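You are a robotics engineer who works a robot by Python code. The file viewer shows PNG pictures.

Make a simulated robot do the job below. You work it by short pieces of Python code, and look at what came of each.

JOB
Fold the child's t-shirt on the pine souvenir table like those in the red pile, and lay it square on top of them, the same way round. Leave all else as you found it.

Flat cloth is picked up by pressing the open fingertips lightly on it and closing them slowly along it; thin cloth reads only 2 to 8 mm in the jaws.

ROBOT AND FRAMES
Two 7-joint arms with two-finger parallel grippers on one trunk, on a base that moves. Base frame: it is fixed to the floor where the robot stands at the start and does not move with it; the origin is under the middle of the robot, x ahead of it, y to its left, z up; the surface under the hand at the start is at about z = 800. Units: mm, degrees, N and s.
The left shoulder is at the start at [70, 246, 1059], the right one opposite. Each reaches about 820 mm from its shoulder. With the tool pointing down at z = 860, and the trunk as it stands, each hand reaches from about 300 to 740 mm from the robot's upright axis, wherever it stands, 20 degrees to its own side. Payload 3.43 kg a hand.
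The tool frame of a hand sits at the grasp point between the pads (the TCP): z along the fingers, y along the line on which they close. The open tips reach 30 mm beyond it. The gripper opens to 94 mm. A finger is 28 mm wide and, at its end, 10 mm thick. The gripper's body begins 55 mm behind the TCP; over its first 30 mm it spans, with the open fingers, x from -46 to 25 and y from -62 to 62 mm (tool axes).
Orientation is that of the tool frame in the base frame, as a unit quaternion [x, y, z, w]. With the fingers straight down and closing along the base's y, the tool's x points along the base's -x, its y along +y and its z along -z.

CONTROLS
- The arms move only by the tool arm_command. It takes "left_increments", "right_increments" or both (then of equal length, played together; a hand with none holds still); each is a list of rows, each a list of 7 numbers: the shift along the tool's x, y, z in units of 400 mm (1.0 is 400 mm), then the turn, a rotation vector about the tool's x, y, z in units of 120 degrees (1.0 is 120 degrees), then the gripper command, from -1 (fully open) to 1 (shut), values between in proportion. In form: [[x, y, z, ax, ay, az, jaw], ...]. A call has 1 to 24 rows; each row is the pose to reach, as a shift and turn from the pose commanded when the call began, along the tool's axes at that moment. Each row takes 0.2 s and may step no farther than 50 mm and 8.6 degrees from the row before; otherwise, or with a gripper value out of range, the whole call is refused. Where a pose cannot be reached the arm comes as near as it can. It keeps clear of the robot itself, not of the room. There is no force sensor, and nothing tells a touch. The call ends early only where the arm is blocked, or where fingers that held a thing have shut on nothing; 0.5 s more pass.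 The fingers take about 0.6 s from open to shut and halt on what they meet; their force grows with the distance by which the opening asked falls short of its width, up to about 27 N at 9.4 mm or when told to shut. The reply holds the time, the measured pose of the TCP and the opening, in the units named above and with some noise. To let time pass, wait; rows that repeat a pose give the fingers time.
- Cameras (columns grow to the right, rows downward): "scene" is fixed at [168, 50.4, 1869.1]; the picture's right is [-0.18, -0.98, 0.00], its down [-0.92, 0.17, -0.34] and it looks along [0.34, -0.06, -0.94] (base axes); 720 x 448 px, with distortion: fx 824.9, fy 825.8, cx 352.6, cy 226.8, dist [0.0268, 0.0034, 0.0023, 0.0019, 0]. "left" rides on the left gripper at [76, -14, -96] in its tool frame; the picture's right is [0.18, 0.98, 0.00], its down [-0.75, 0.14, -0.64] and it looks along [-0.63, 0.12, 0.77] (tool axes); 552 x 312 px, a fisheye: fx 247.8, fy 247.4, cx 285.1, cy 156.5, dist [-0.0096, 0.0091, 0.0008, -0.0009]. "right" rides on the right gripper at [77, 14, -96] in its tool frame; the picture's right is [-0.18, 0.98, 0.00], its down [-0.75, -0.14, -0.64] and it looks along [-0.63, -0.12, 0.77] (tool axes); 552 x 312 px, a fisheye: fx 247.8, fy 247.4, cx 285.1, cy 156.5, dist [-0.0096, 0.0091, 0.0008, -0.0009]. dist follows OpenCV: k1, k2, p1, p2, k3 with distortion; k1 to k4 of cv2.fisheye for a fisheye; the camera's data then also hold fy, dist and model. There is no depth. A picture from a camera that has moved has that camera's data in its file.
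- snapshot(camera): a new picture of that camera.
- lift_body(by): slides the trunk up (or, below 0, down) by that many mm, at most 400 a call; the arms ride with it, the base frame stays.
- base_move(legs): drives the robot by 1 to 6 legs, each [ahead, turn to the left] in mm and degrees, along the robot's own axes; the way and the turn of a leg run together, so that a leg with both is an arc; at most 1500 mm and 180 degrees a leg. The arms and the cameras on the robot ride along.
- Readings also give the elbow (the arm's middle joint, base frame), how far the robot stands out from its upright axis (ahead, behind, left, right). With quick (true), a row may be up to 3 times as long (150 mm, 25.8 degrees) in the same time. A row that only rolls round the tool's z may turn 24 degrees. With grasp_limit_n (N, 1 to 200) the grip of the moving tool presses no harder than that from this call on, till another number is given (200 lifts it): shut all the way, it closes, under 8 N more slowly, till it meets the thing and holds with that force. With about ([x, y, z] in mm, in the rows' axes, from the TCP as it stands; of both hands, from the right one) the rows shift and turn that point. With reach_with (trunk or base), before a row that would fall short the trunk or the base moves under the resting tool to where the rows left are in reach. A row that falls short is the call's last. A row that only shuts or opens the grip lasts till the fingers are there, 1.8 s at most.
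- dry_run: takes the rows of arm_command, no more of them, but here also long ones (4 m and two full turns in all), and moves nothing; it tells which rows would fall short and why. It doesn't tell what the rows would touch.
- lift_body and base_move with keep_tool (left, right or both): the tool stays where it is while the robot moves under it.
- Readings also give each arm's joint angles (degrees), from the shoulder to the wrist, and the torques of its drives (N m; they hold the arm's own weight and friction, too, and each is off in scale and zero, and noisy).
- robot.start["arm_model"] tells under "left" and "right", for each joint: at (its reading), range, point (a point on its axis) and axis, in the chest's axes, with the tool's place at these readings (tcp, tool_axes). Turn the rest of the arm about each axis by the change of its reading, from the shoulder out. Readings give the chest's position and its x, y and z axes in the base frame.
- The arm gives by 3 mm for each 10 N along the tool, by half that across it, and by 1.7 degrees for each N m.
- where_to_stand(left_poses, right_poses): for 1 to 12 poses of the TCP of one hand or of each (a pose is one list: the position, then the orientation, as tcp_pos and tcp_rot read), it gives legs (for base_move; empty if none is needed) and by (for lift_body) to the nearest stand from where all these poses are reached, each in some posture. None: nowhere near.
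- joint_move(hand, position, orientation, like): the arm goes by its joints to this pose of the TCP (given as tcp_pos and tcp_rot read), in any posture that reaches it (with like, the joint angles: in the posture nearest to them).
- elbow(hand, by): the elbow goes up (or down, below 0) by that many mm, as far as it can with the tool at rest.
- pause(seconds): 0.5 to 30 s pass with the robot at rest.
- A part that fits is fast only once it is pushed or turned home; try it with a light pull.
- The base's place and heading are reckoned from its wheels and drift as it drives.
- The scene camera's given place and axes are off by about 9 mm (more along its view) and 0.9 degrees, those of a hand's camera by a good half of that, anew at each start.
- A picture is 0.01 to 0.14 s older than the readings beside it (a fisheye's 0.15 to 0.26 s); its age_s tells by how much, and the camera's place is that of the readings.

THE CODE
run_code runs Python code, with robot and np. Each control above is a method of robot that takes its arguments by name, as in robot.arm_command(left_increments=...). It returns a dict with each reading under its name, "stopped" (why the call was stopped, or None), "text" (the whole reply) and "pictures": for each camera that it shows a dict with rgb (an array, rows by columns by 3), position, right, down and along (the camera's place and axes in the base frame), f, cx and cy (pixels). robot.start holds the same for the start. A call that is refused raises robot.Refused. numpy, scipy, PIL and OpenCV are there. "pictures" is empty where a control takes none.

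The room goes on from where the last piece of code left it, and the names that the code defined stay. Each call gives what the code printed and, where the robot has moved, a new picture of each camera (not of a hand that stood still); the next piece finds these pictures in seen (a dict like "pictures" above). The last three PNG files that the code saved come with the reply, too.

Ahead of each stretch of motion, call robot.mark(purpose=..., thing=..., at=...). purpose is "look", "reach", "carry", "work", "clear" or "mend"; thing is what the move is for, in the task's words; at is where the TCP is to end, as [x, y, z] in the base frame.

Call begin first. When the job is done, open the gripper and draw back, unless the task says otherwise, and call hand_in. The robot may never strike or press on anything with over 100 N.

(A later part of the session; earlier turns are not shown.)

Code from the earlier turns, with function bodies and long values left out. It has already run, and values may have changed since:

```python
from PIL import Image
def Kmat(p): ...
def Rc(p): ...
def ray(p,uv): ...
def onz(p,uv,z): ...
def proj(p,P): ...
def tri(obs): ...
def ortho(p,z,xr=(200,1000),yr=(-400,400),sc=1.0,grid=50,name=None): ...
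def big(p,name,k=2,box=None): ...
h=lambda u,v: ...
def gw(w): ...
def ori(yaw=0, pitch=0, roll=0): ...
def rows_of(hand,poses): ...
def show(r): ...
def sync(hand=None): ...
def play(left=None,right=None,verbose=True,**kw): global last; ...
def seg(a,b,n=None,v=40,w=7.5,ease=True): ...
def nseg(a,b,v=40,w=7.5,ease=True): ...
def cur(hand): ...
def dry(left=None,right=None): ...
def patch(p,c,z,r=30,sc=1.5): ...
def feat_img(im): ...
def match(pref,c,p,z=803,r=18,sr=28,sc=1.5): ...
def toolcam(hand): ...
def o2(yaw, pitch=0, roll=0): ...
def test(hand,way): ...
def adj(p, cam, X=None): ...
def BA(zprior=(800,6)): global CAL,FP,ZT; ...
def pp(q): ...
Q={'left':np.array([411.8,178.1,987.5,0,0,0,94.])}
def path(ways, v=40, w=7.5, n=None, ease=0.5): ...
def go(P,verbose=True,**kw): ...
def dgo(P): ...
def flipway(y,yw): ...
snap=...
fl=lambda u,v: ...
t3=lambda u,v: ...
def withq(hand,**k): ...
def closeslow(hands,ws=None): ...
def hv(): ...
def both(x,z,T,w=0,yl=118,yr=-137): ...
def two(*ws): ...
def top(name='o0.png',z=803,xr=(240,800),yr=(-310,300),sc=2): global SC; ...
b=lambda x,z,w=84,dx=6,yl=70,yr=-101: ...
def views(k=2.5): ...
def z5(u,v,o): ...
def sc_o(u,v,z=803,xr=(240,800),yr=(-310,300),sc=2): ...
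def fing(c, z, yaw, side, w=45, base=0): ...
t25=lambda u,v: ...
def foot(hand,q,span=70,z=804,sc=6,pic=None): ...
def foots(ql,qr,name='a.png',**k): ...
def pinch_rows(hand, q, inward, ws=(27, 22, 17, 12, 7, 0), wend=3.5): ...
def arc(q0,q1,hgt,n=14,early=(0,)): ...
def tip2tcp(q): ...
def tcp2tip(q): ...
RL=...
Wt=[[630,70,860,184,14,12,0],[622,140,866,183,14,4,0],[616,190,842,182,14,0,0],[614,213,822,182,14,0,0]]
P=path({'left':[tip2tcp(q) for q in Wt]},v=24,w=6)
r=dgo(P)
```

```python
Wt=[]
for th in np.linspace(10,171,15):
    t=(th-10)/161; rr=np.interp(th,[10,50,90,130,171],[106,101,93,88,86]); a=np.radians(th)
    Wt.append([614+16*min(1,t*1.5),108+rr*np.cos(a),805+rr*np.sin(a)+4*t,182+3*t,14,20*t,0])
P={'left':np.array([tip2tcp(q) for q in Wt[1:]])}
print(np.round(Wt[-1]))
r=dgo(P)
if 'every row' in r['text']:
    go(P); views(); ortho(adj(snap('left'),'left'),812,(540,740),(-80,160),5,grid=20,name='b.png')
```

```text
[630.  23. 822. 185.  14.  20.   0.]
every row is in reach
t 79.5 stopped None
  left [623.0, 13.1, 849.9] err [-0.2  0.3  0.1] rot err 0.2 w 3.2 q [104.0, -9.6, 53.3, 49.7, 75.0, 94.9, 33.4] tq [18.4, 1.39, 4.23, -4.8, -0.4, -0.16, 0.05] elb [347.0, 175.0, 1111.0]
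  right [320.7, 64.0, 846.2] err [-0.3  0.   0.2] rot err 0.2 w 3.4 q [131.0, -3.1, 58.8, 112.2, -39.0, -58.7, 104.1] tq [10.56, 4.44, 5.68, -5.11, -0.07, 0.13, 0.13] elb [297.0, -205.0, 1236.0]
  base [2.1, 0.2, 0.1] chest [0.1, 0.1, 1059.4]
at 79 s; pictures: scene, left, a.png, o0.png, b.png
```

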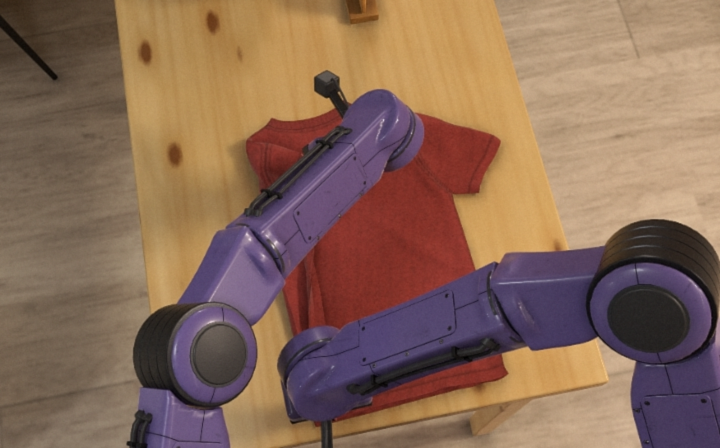

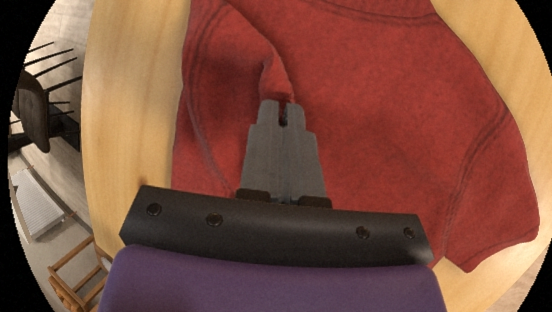

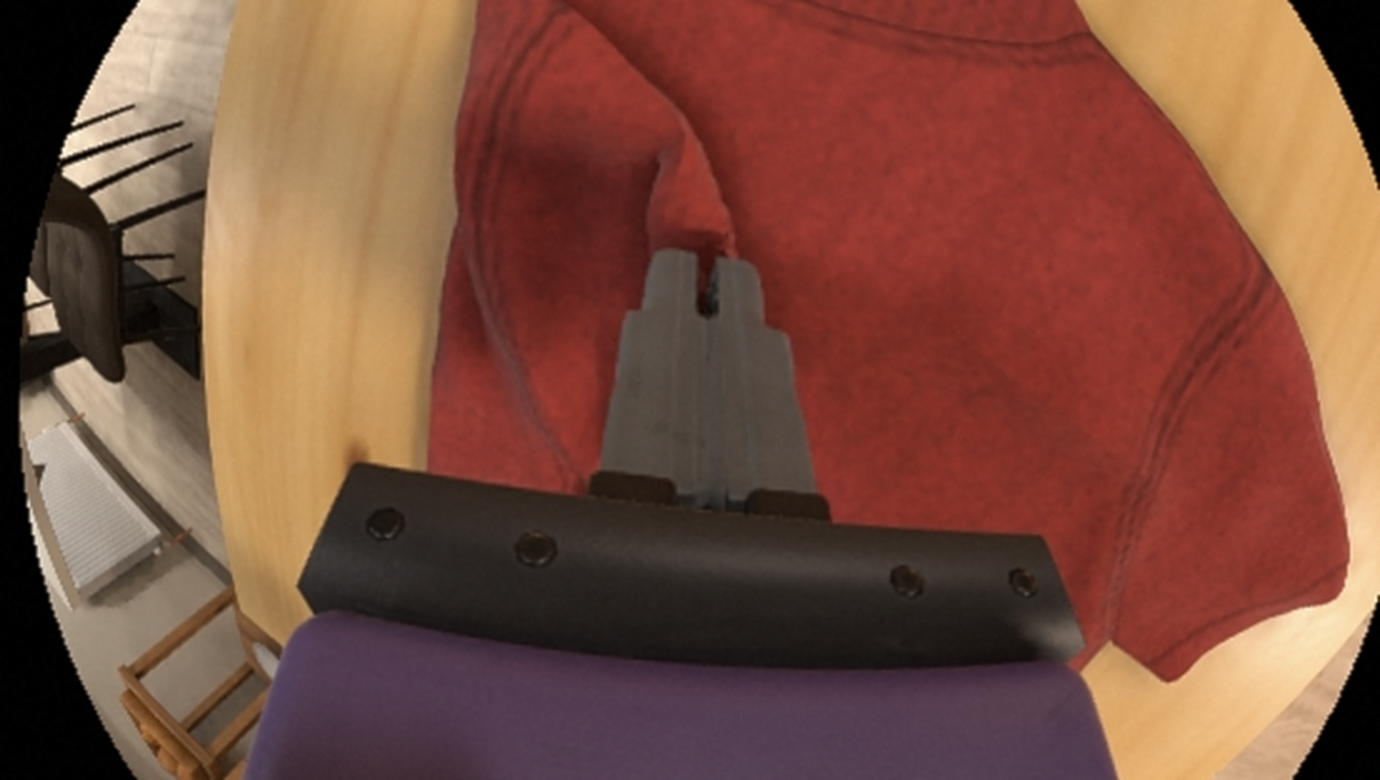

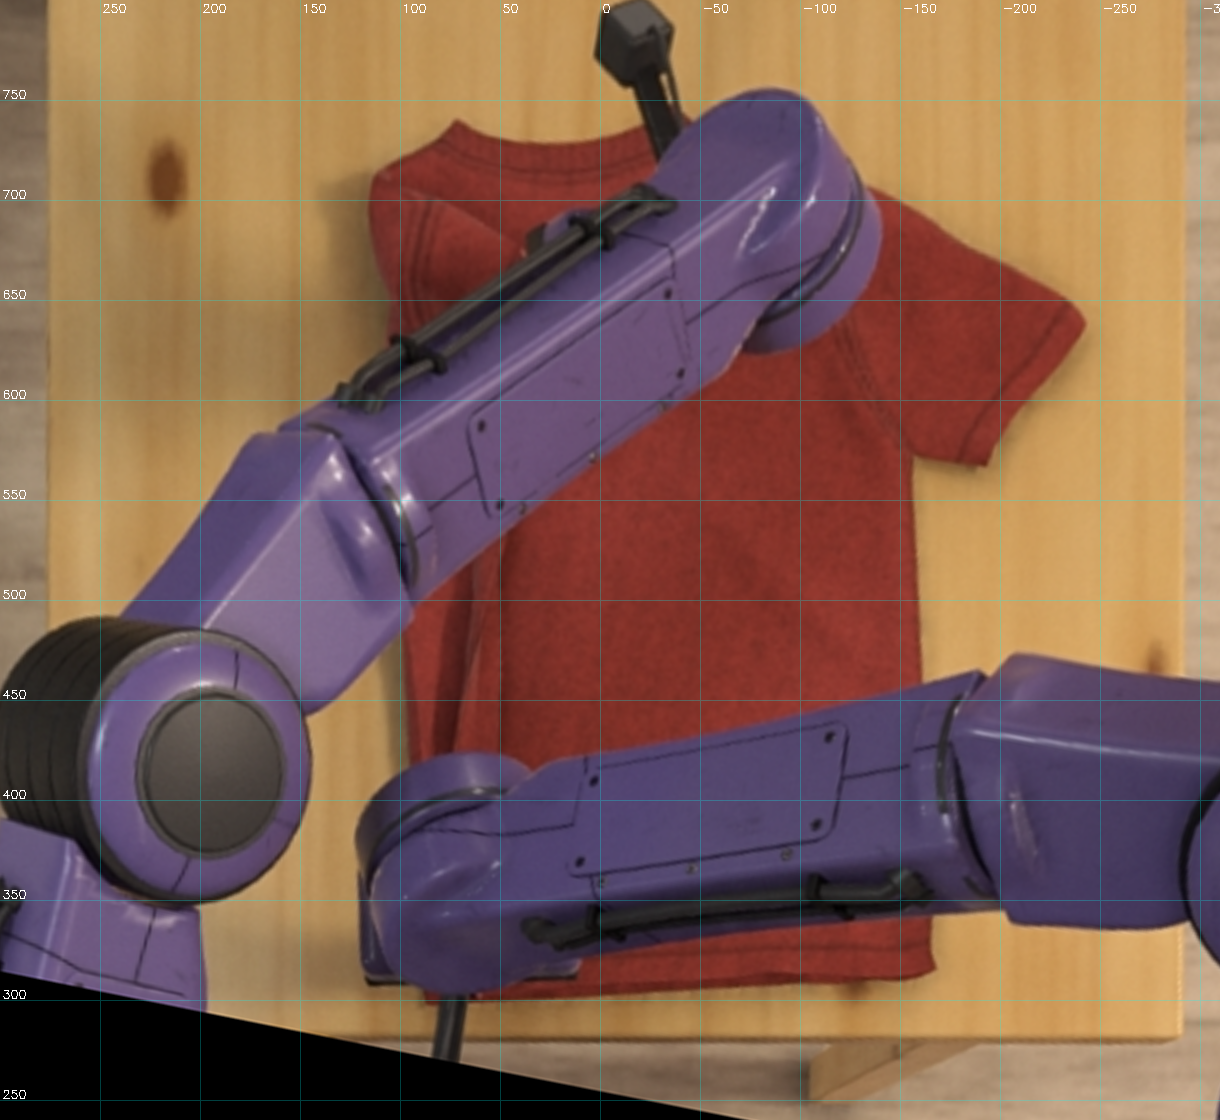

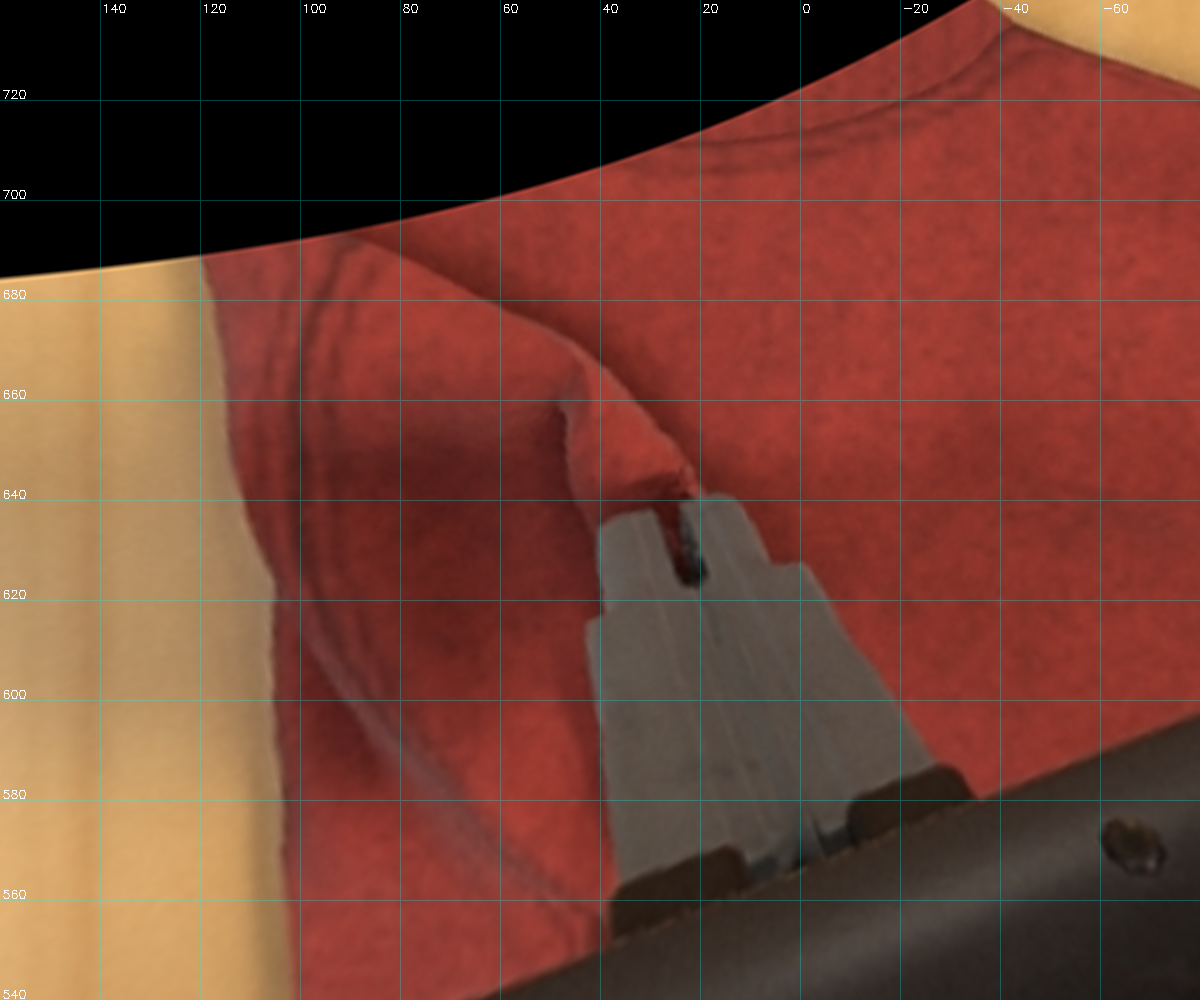

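```python
Pl=[tip2tcp(q) for q in([631,18,820,185,14,18,0],[632,13,817,185,14,15,0],[632,12,817,185,14,12,14],[632,11,818,185,14,8,28],[632,11,820,185,14,4,42],[632,11,822,185,14,0,46])]
Pr=[withq('right',y=y,z=z,w=w) for y,z,w in((63.5,845,0),(63,844,0),(62,844,12),(60,845,24),(58,847,36),(57,849,40))]
P={'left':np.array(Pl),'right':np.array(Pr)}
r=dgo(P)
if 'every row' in r['text']:
    robot.mark(purpose='clear',thing="left flap of the child's t-shirt",at=[625,11,851])
    go(P); hv()
```

```text
every row is in reach
t 81.3 stopped None
  left [624.4, 10.8, 851.4] err [-0.3 -0.2  0.3] rot err 0.1 w 46.3 q [103.0, 6.2, 64.4, 64.2, 78.6, 78.6, 38.8] tq [18.7, 1.22, 6.91, -3.14, -0.15, -0.29, 0.0] elb [356.0, 251.0, 1112.0]
  right [321.1, 57.2, 848.8] err [ 0.1  0.2 -0.2] rot err 0.2 w 39.8 q [131.7, -1.9, 58.5, 113.5, -39.0, -58.5, 103.7] tq [10.81, 4.14, 5.72, -5.35, -0.05, 0.07, 0.08] elb [296.0, -211.0, 1240.0]
  base [2.1, 0.2, 0.1] chest [0.1, -0.0, 1059.4]
at 81 s; pictures: scene, right, left, a.png, b.png
```

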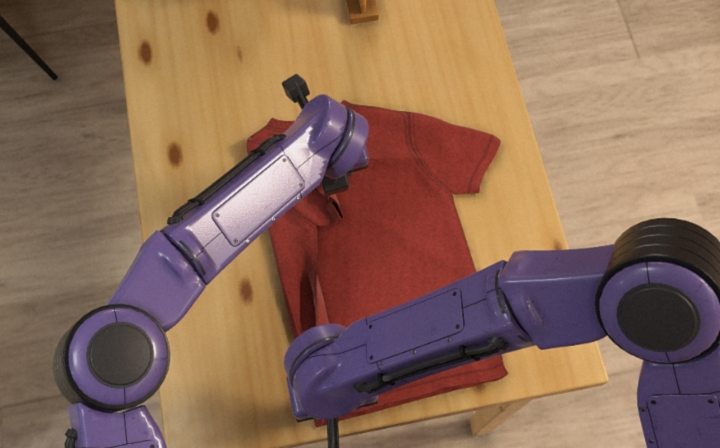

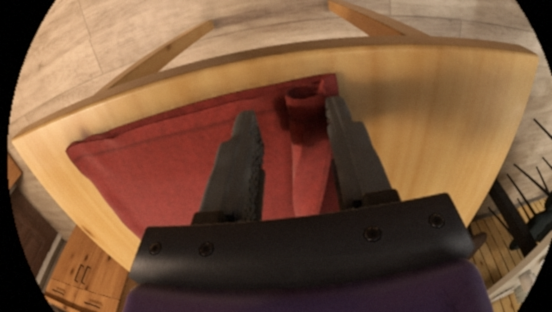

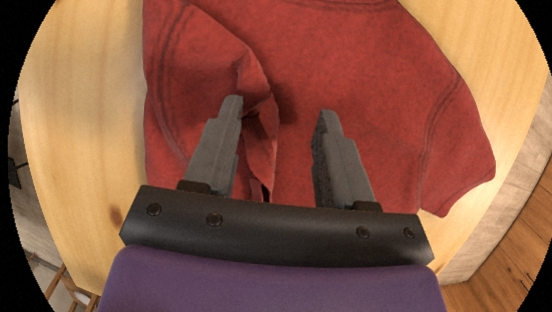

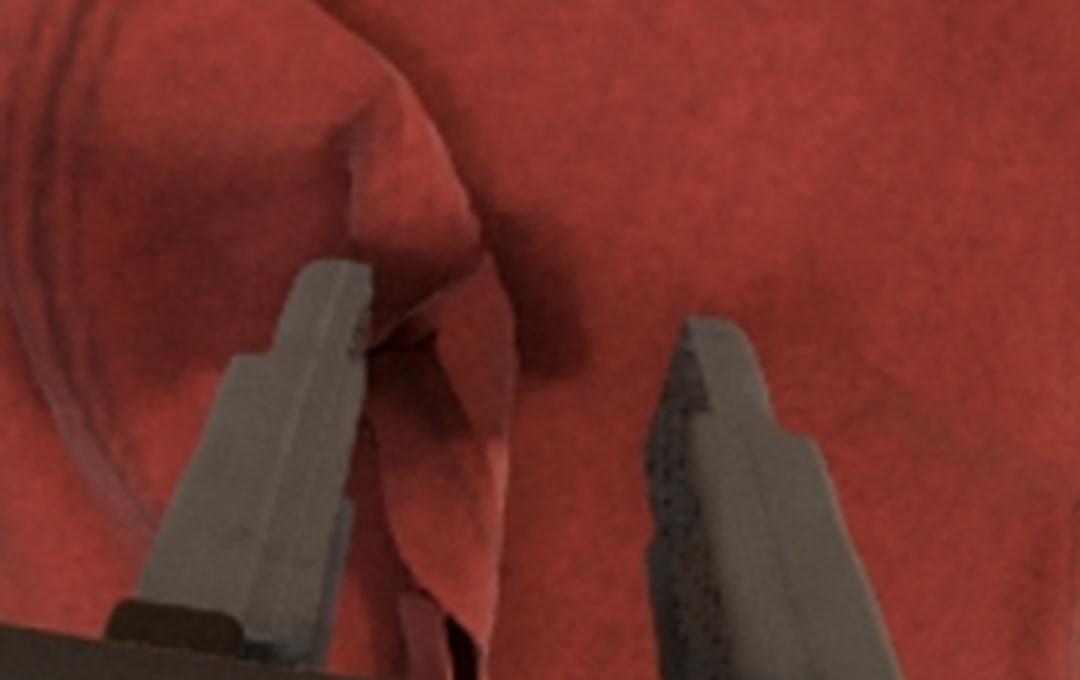

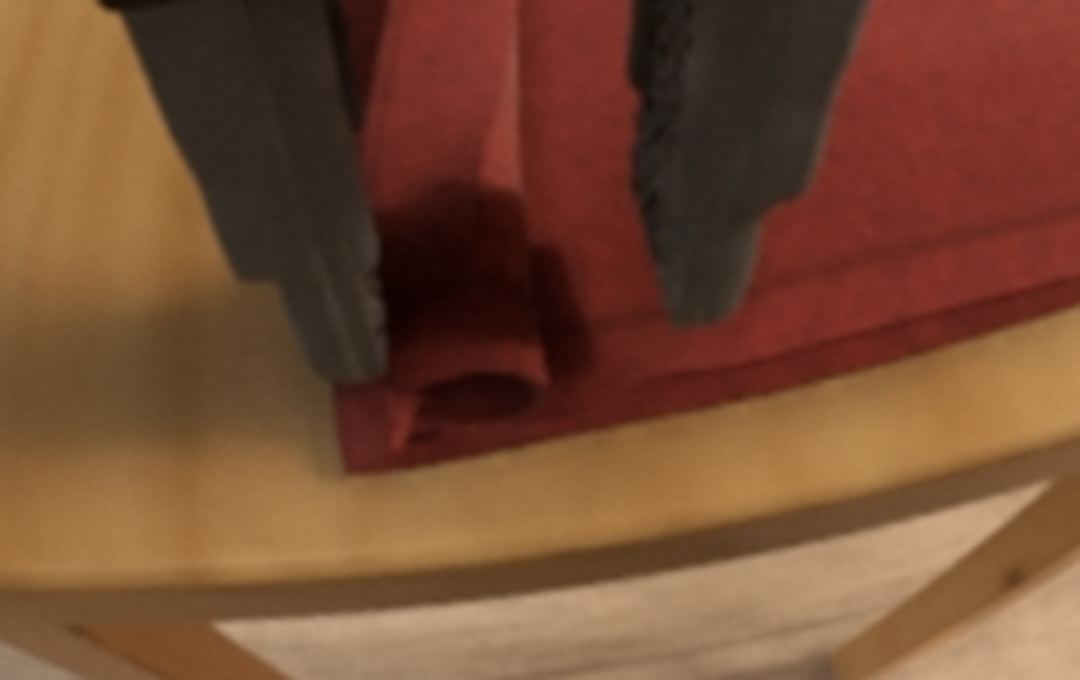

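```python
Pl=[tip2tcp([x,y,z,184,14,0,46]) for x,y,z in((627,18,823),(622,23,819),(620,21,815),(620,10,814.5),(620,-3,814),(620,-16,814),(620,-29,814),(620,-42,814),(620,-55,814),(620,-67,815),(620,-76,826),(615,-85,850))]
Pr=[[x,y,z,2,0,0,40] for x,y,z in((321,59,848),(322,60,845),(322,59,842),(322,53,841.5),(322,45,841),(322,37,840.5),(322,28,840),(322,19,840),(322,10,840),(322,1,841),(322,-8,852),(322,-18,875))]
P={'left':np.array(Pl),'right':np.array(Pr,float)}
r=dgo(P)
if 'every row' in r['text']:
    robot.mark(purpose='work',thing="smooth the left flap of the child's t-shirt",at=[608,-85,879])
    go(P); views()
```

```text
every row is in reach
t 84.4 stopped None
  left [607.6, -84.7, 878.9] err [-0.1  0.3 -0.2] rot err 0.2 w 46.3 q [102.8, -10.3, 66.6, 49.1, 79.8, 85.5, 36.5] tq [19.17, 1.91, 5.48, -3.2, -0.16, -0.15, -0.01] elb [346.0, 168.0, 1110.0]
  right [321.6, -17.6, 874.7] err [-0.4  0.4 -0.3] rot err 0.2 w 39.8 q [137.7, 13.0, 55.2, 126.0, -40.0, -60.0, 100.0] tq [10.76, 2.56, 5.52, -5.61, -0.02, 0.04, 0.07] elb [276.0, -288.0, 1260.0]
  base [2.1, 0.2, 0.1] chest [0.5, 0.4, 1059.0]
at 84 s; pictures: scene, right, left, a.png, b.png, o0.png
```

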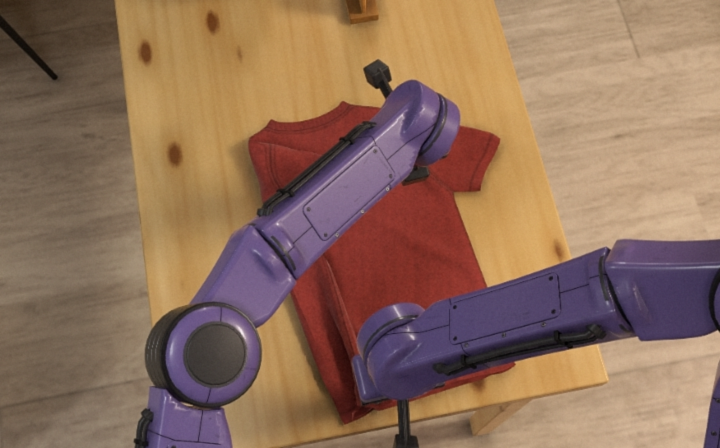

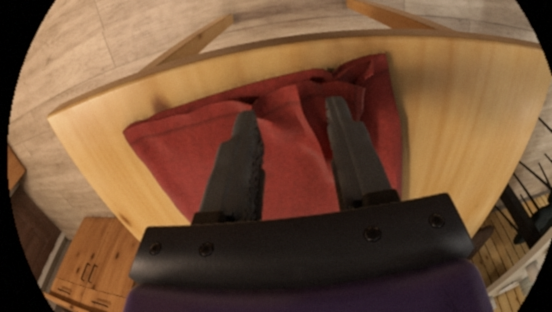

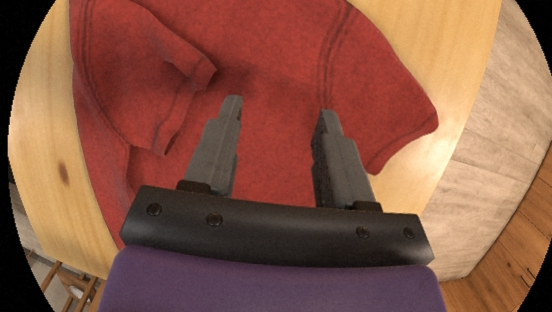

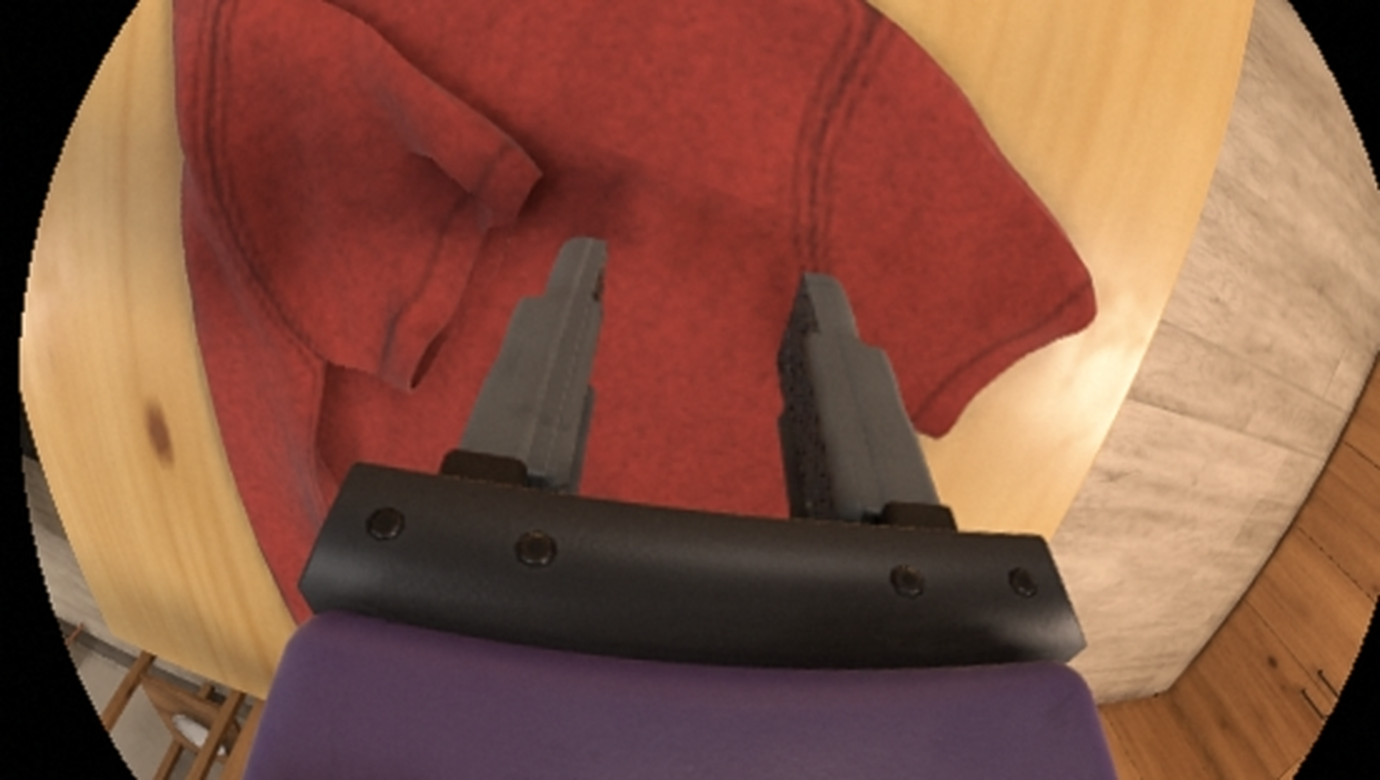

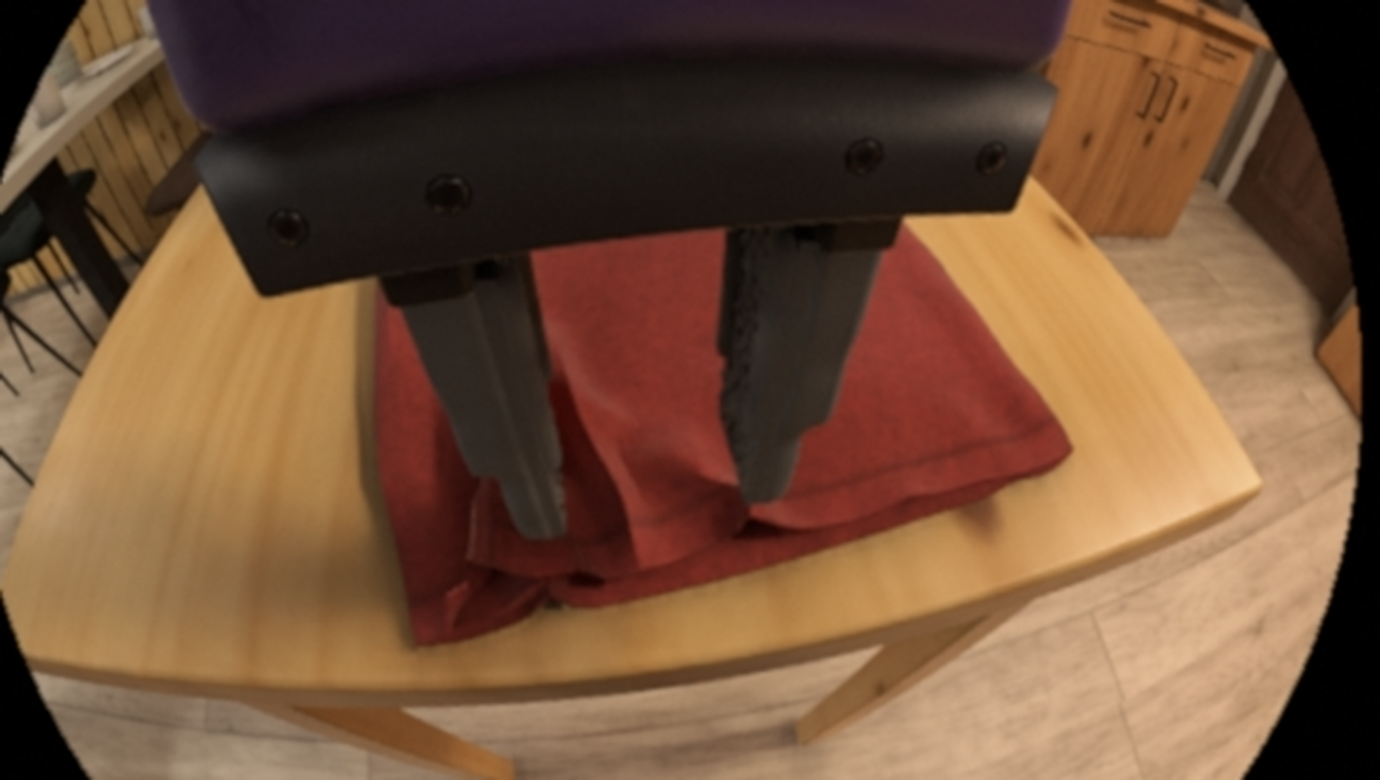

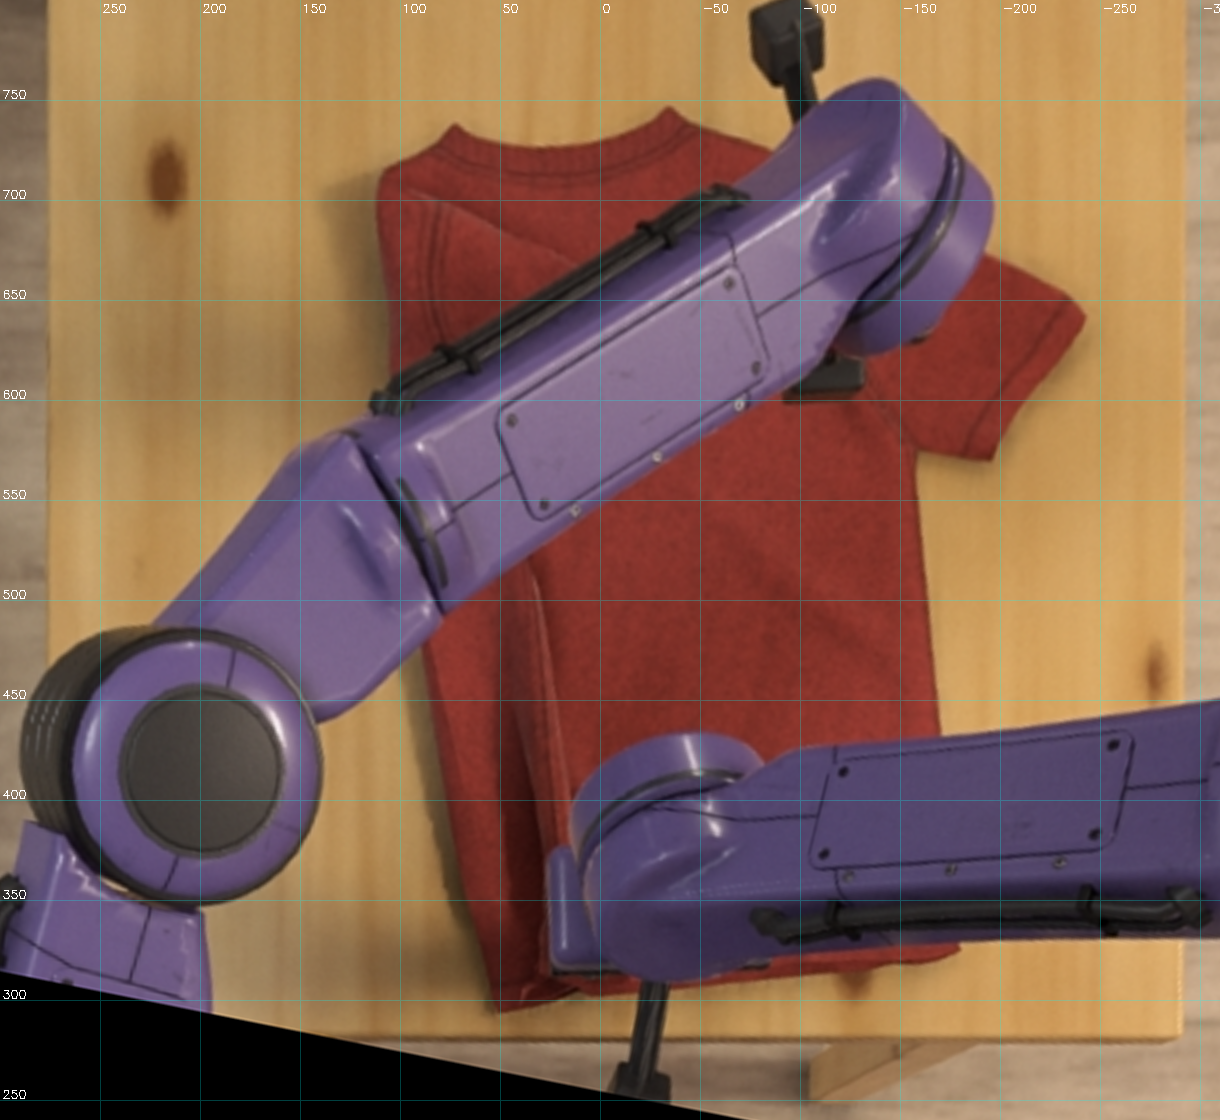

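```python
R7=snap('right',6)
Image.fromarray(R7['rgb'][::-1,::-1]).crop((135,160,355,275)).resize((1540,805),Image.BICUBIC).save('b.png')
W={'left':[[560,20,910,184,8,0,46],[430,90,905,183,2,0,46],[350,85,885,182,0,0,46]],'right':[[335,-80,900,2,0,0,40],[400,-170,905,2,3,0,36],[470,-205,900,2,7,0,34]]}
P=path(W,v=40)
r=dgo(P)
if 'every row' in r['text']:
    robot.mark(purpose='mend',thing="rumpled left hem corner of the child's t-shirt",at=[350,85,885])
    go(P); L7=snap('left',6); big(L7,'a.png',5,(150,0,450,190)); top()
```

```text
every row is in reach
t 87.0 stopped None
  left [349.3, 85.4, 885.5] err [-0.7  0.4  0.5] rot err 0.2 w 46.3 q [120.6, 37.5, 65.4, 129.5, 81.5, 84.8, 61.6] tq [11.39, -0.08, 6.72, -2.51, 0.09, 0.05, -0.02] elb [288.0, 401.0, 1173.0]
  right [469.9, -205.2, 900.1] err [-0.1 -0.2  0.1] rot err 0.1 w 33.7 q [139.5, 43.4, 38.7, 116.6, -49.2, -72.6, 72.3] tq [12.59, -3.38, 7.15, -4.67, -0.25, 0.22, 0.12] elb [232.0, -432.0, 1213.0]
  base [2.1, 0.2, 0.1] chest [0.0, 0.2, 1058.5]
at 87 s; pictures: scene, right, left, b.png, a.png, o0.png
```

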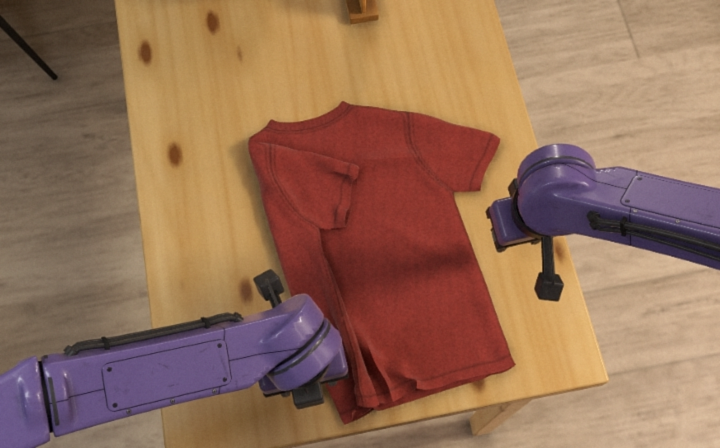

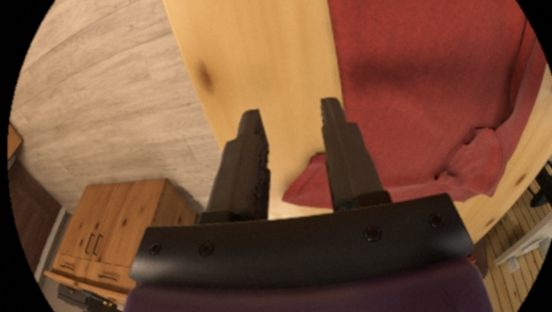

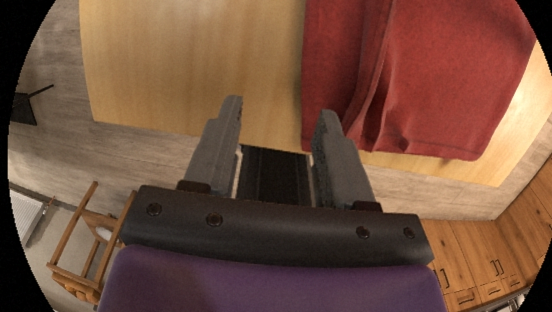

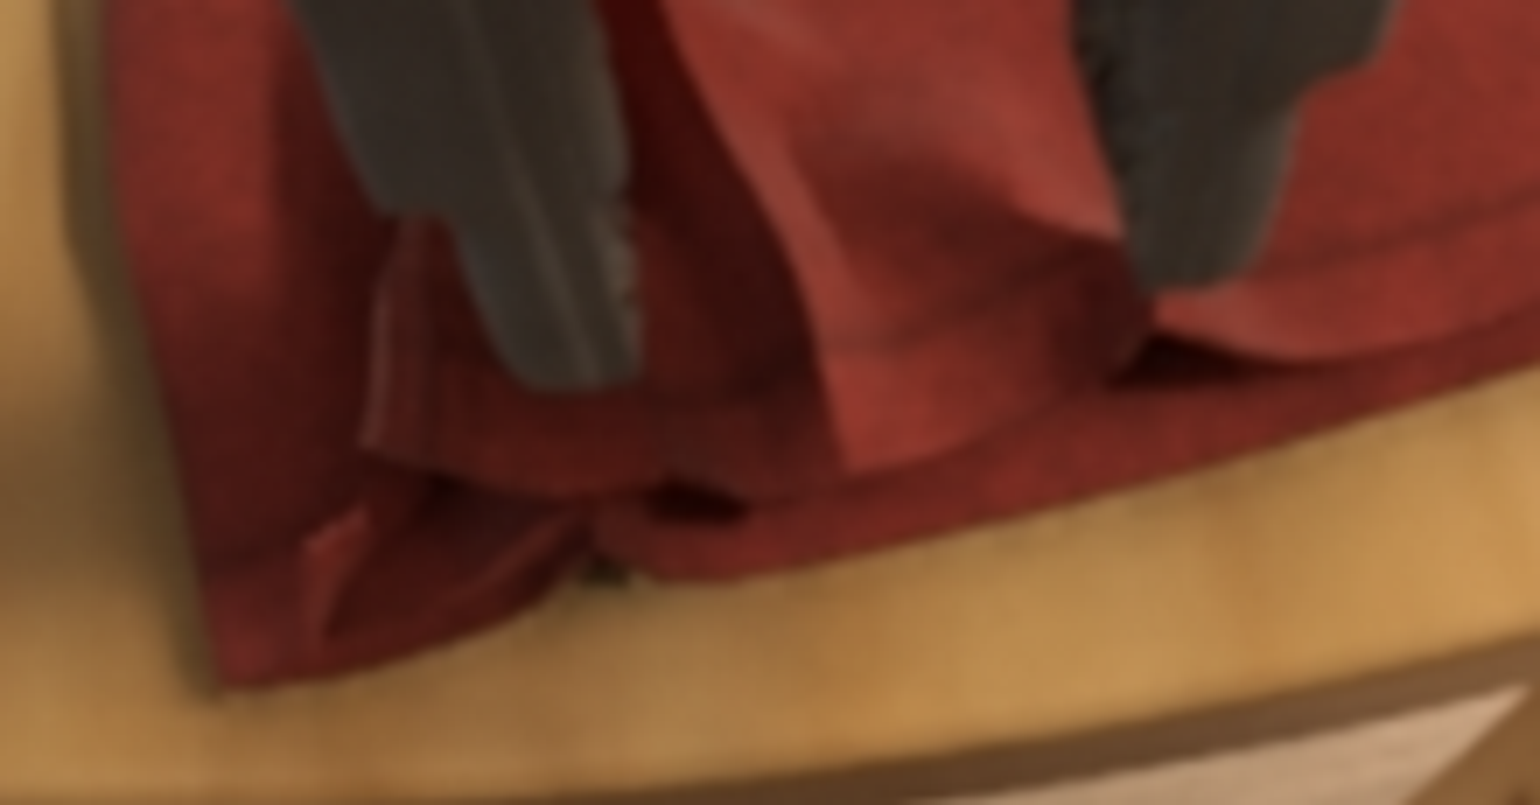

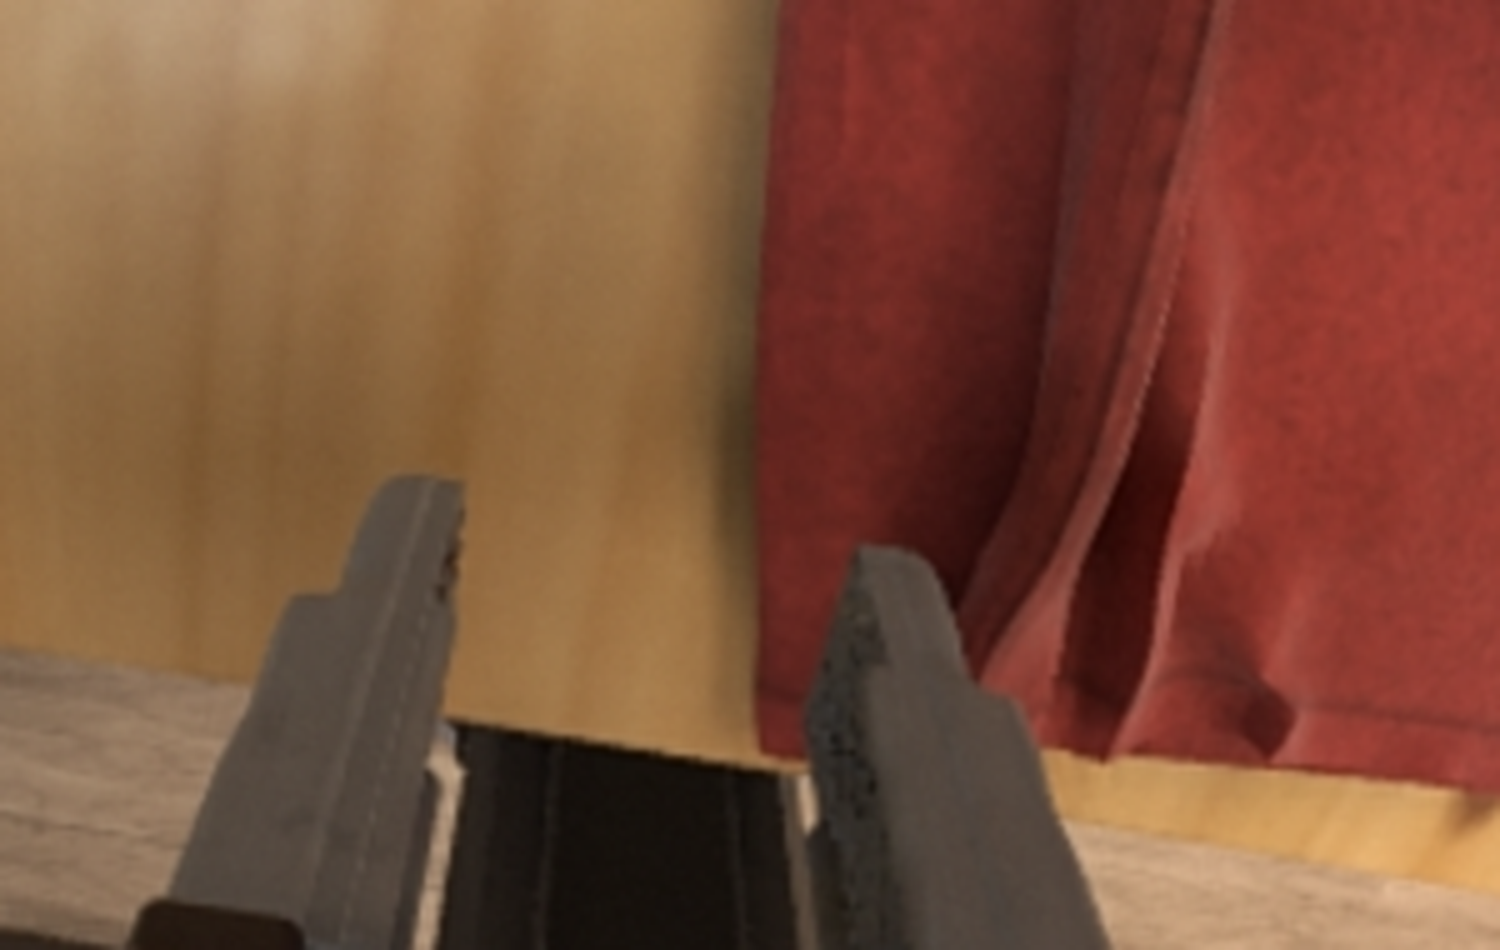

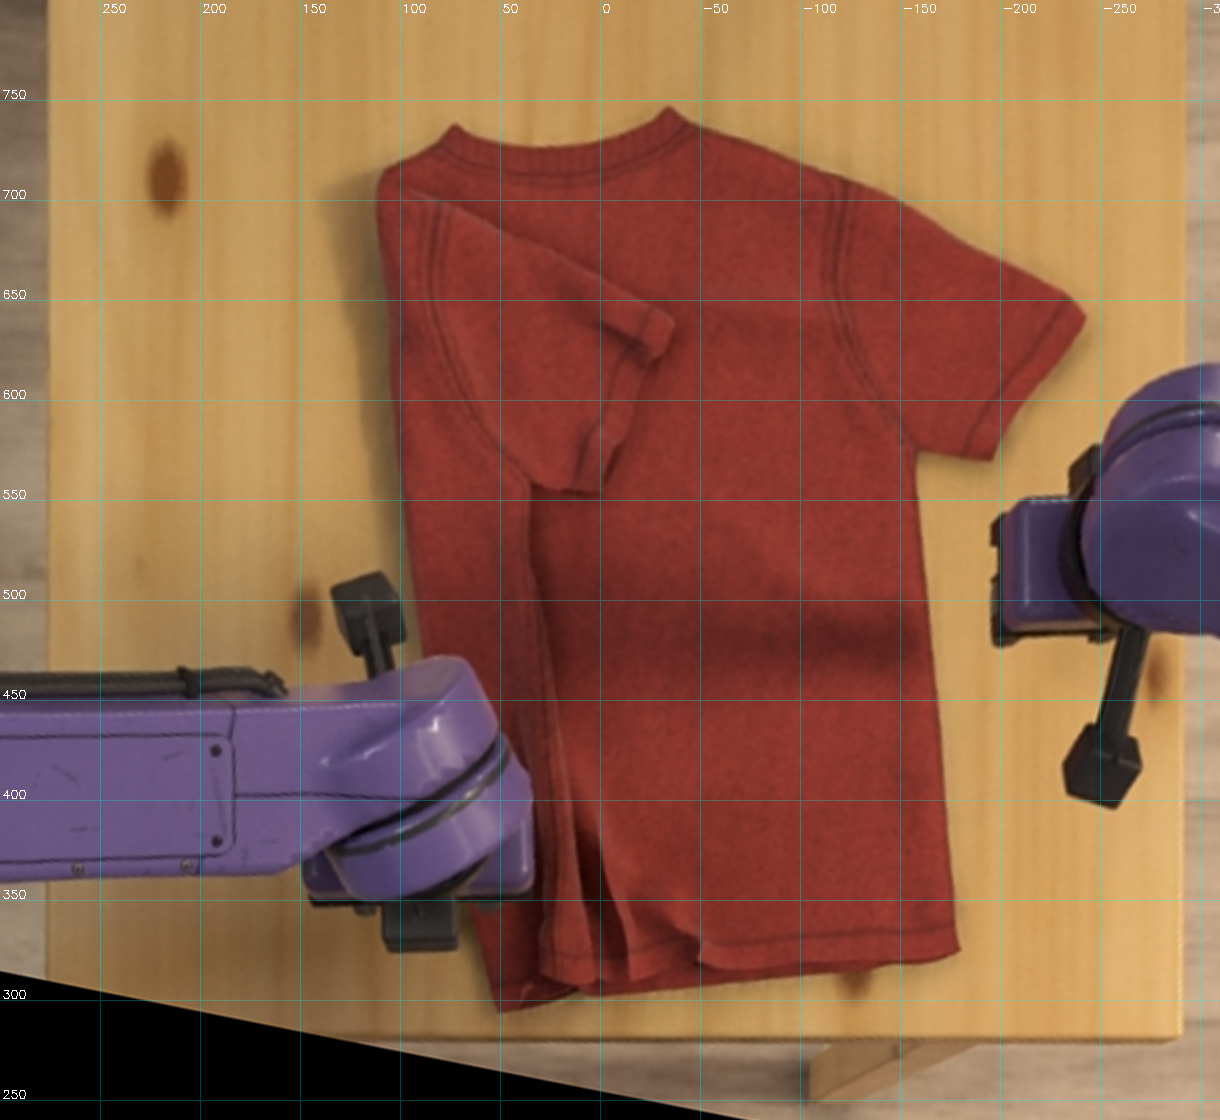

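```python
def spread(c,w1,shift,yaw,side,zc=833,n=7,roll=2.5,w0=3):
    # c: start TCP xy; outer finger (on 'side' = +1: +y) travels 'shift' outward while the opening grows to w1
    a=np.radians(yaw); v=np.array([-np.sin(a),np.cos(a)]); v=v*np.sign(v[1])*side; out=[]
    for t in np.linspace(0,1,n+1)[1:]:
        w=w0+(w1-w0)*t; p=np.array(c)+v*(shift*min(1,t*1.15)-(w-w0)/2)
        out.append([p[0]+0.3*t,p[1],zc+(w/2)*np.sin(np.radians(roll)),yaw,0,-side*roll,w])
    return np.array(out)
P1=path({'left':[[326,47,858,189,0,-2.5,3],[323,45,833,189,0,-2.5,3]]},v=14)
A=spread([323,45],62,25,189,1)
up=[A[-1]+[0,0,8,0,0,0,0],A[-1]+[6,2,28,0,0,1,0],A[-1]+[14,4,50,-3,0,2.5,0]]
P={'left':np.vstack([P1['left'],A,up])}
r=dgo(P)
if 'every row' in r['text']:
    go(P); L7=snap('left',6); big(L7,'a.png',5,(150,0,450,190)); top()
```

```text
every row is in reach
t 91.5 stopped None
  left [337.5, 44.8, 884.5] err [-0.5  0.2  0.1] rot err 0.2 w 61.9 q [118.1, 29.4, 69.2, 126.6, 82.4, 84.4, 71.6] tq [12.97, 0.9, 6.67, -2.77, 0.07, 0.01, -0.01] elb [310.0, 364.0, 1174.0]
  right [470.1, -205.1, 900.1] err [ 0.1 -0.1  0.1] rot err 0.1 w 33.7 q [139.5, 43.4, 38.7, 116.7, -49.3, -72.5, 72.4] tq [12.32, -2.84, 7.39, -4.86, -0.19, 0.14, 0.09] elb [232.0, -432.0, 1213.0]
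  base [2.1, 0.2, 0.1] chest [0.2, 0.1, 1058.5]
at 92 s; pictures: scene, left, a.png, o0.png
```

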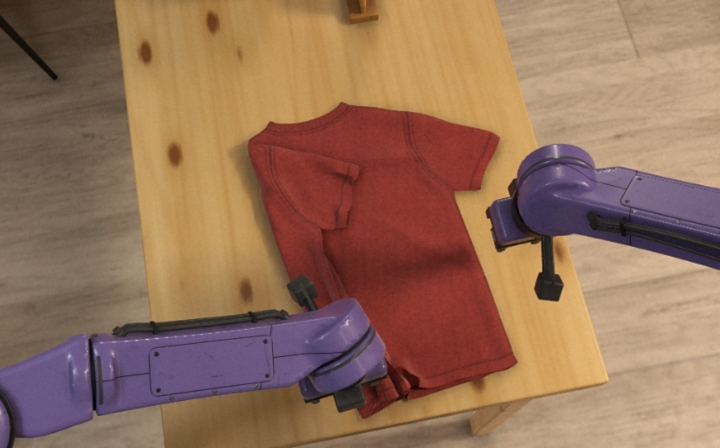

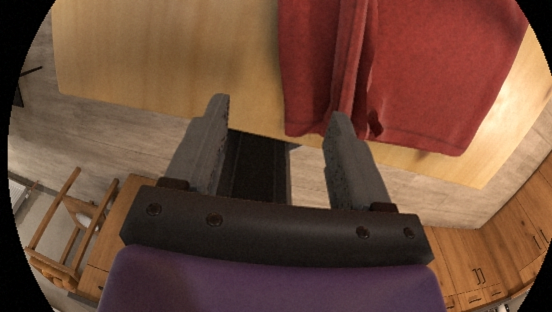

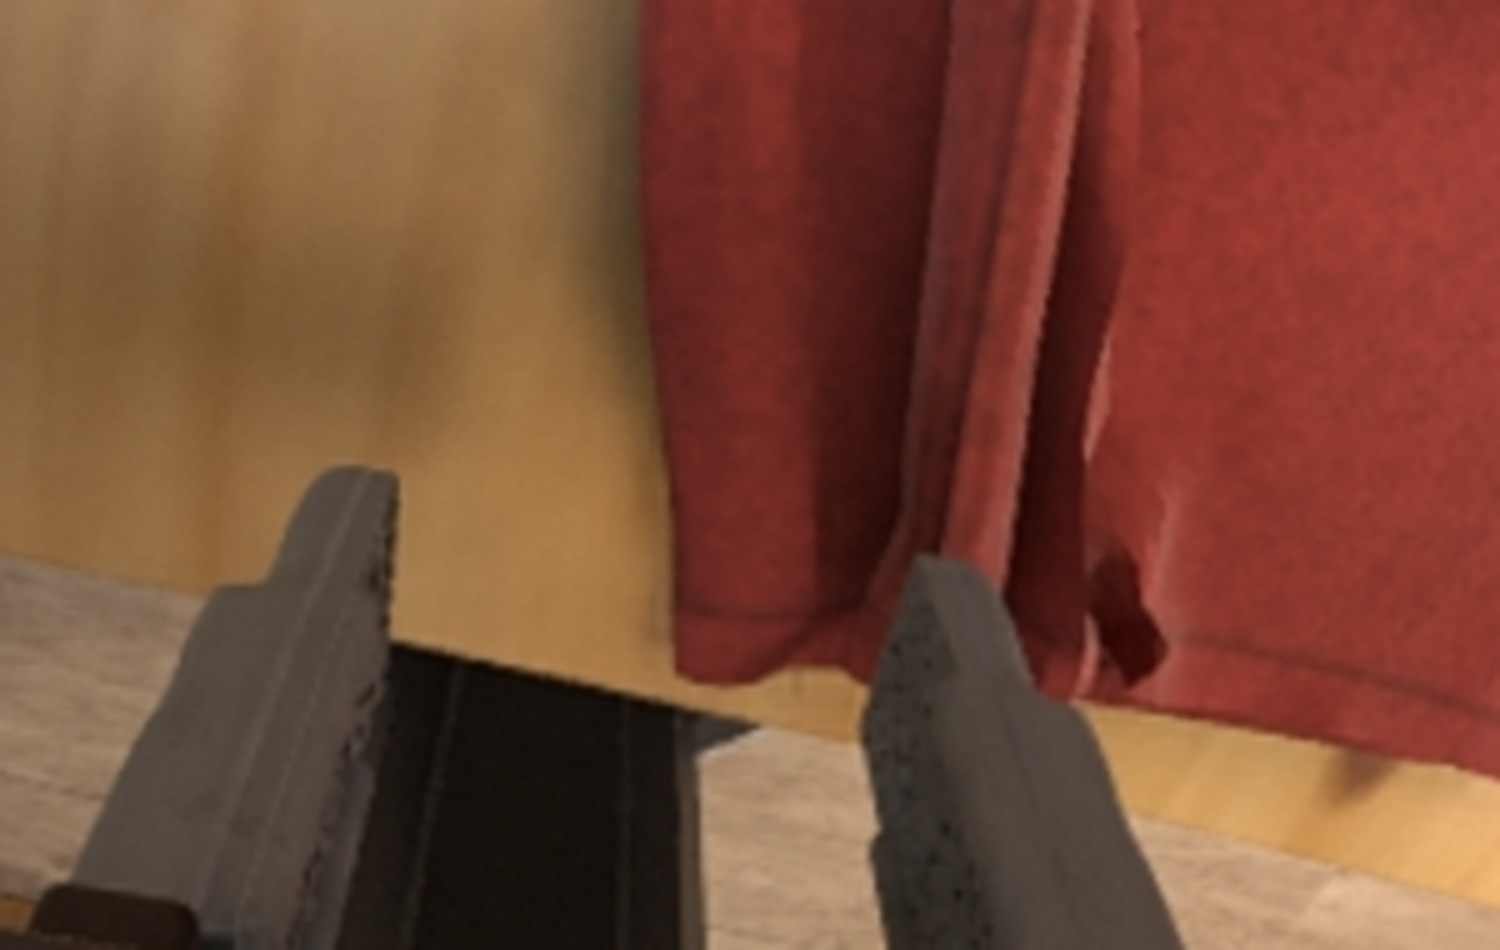

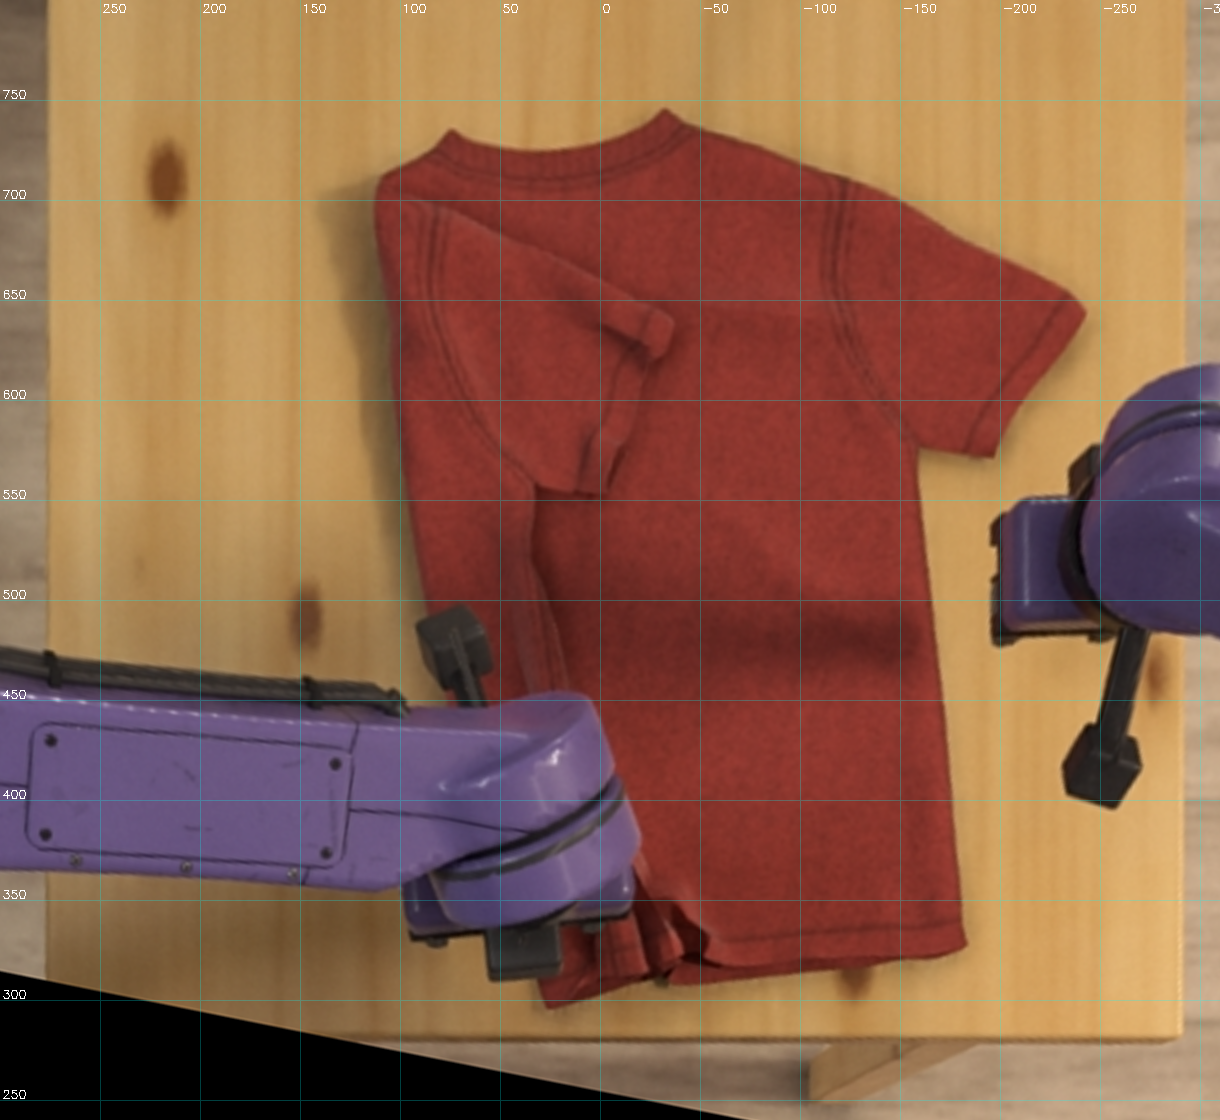

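```python
ortho(adj(L7,'left'),808,(280,440),(-110,110),6,grid=20,name='a.png')
big(snap('scene',8),'b.png',10,(330,340,450,430))
```

```text
at 92 s; pictures: a.png, b.png
```

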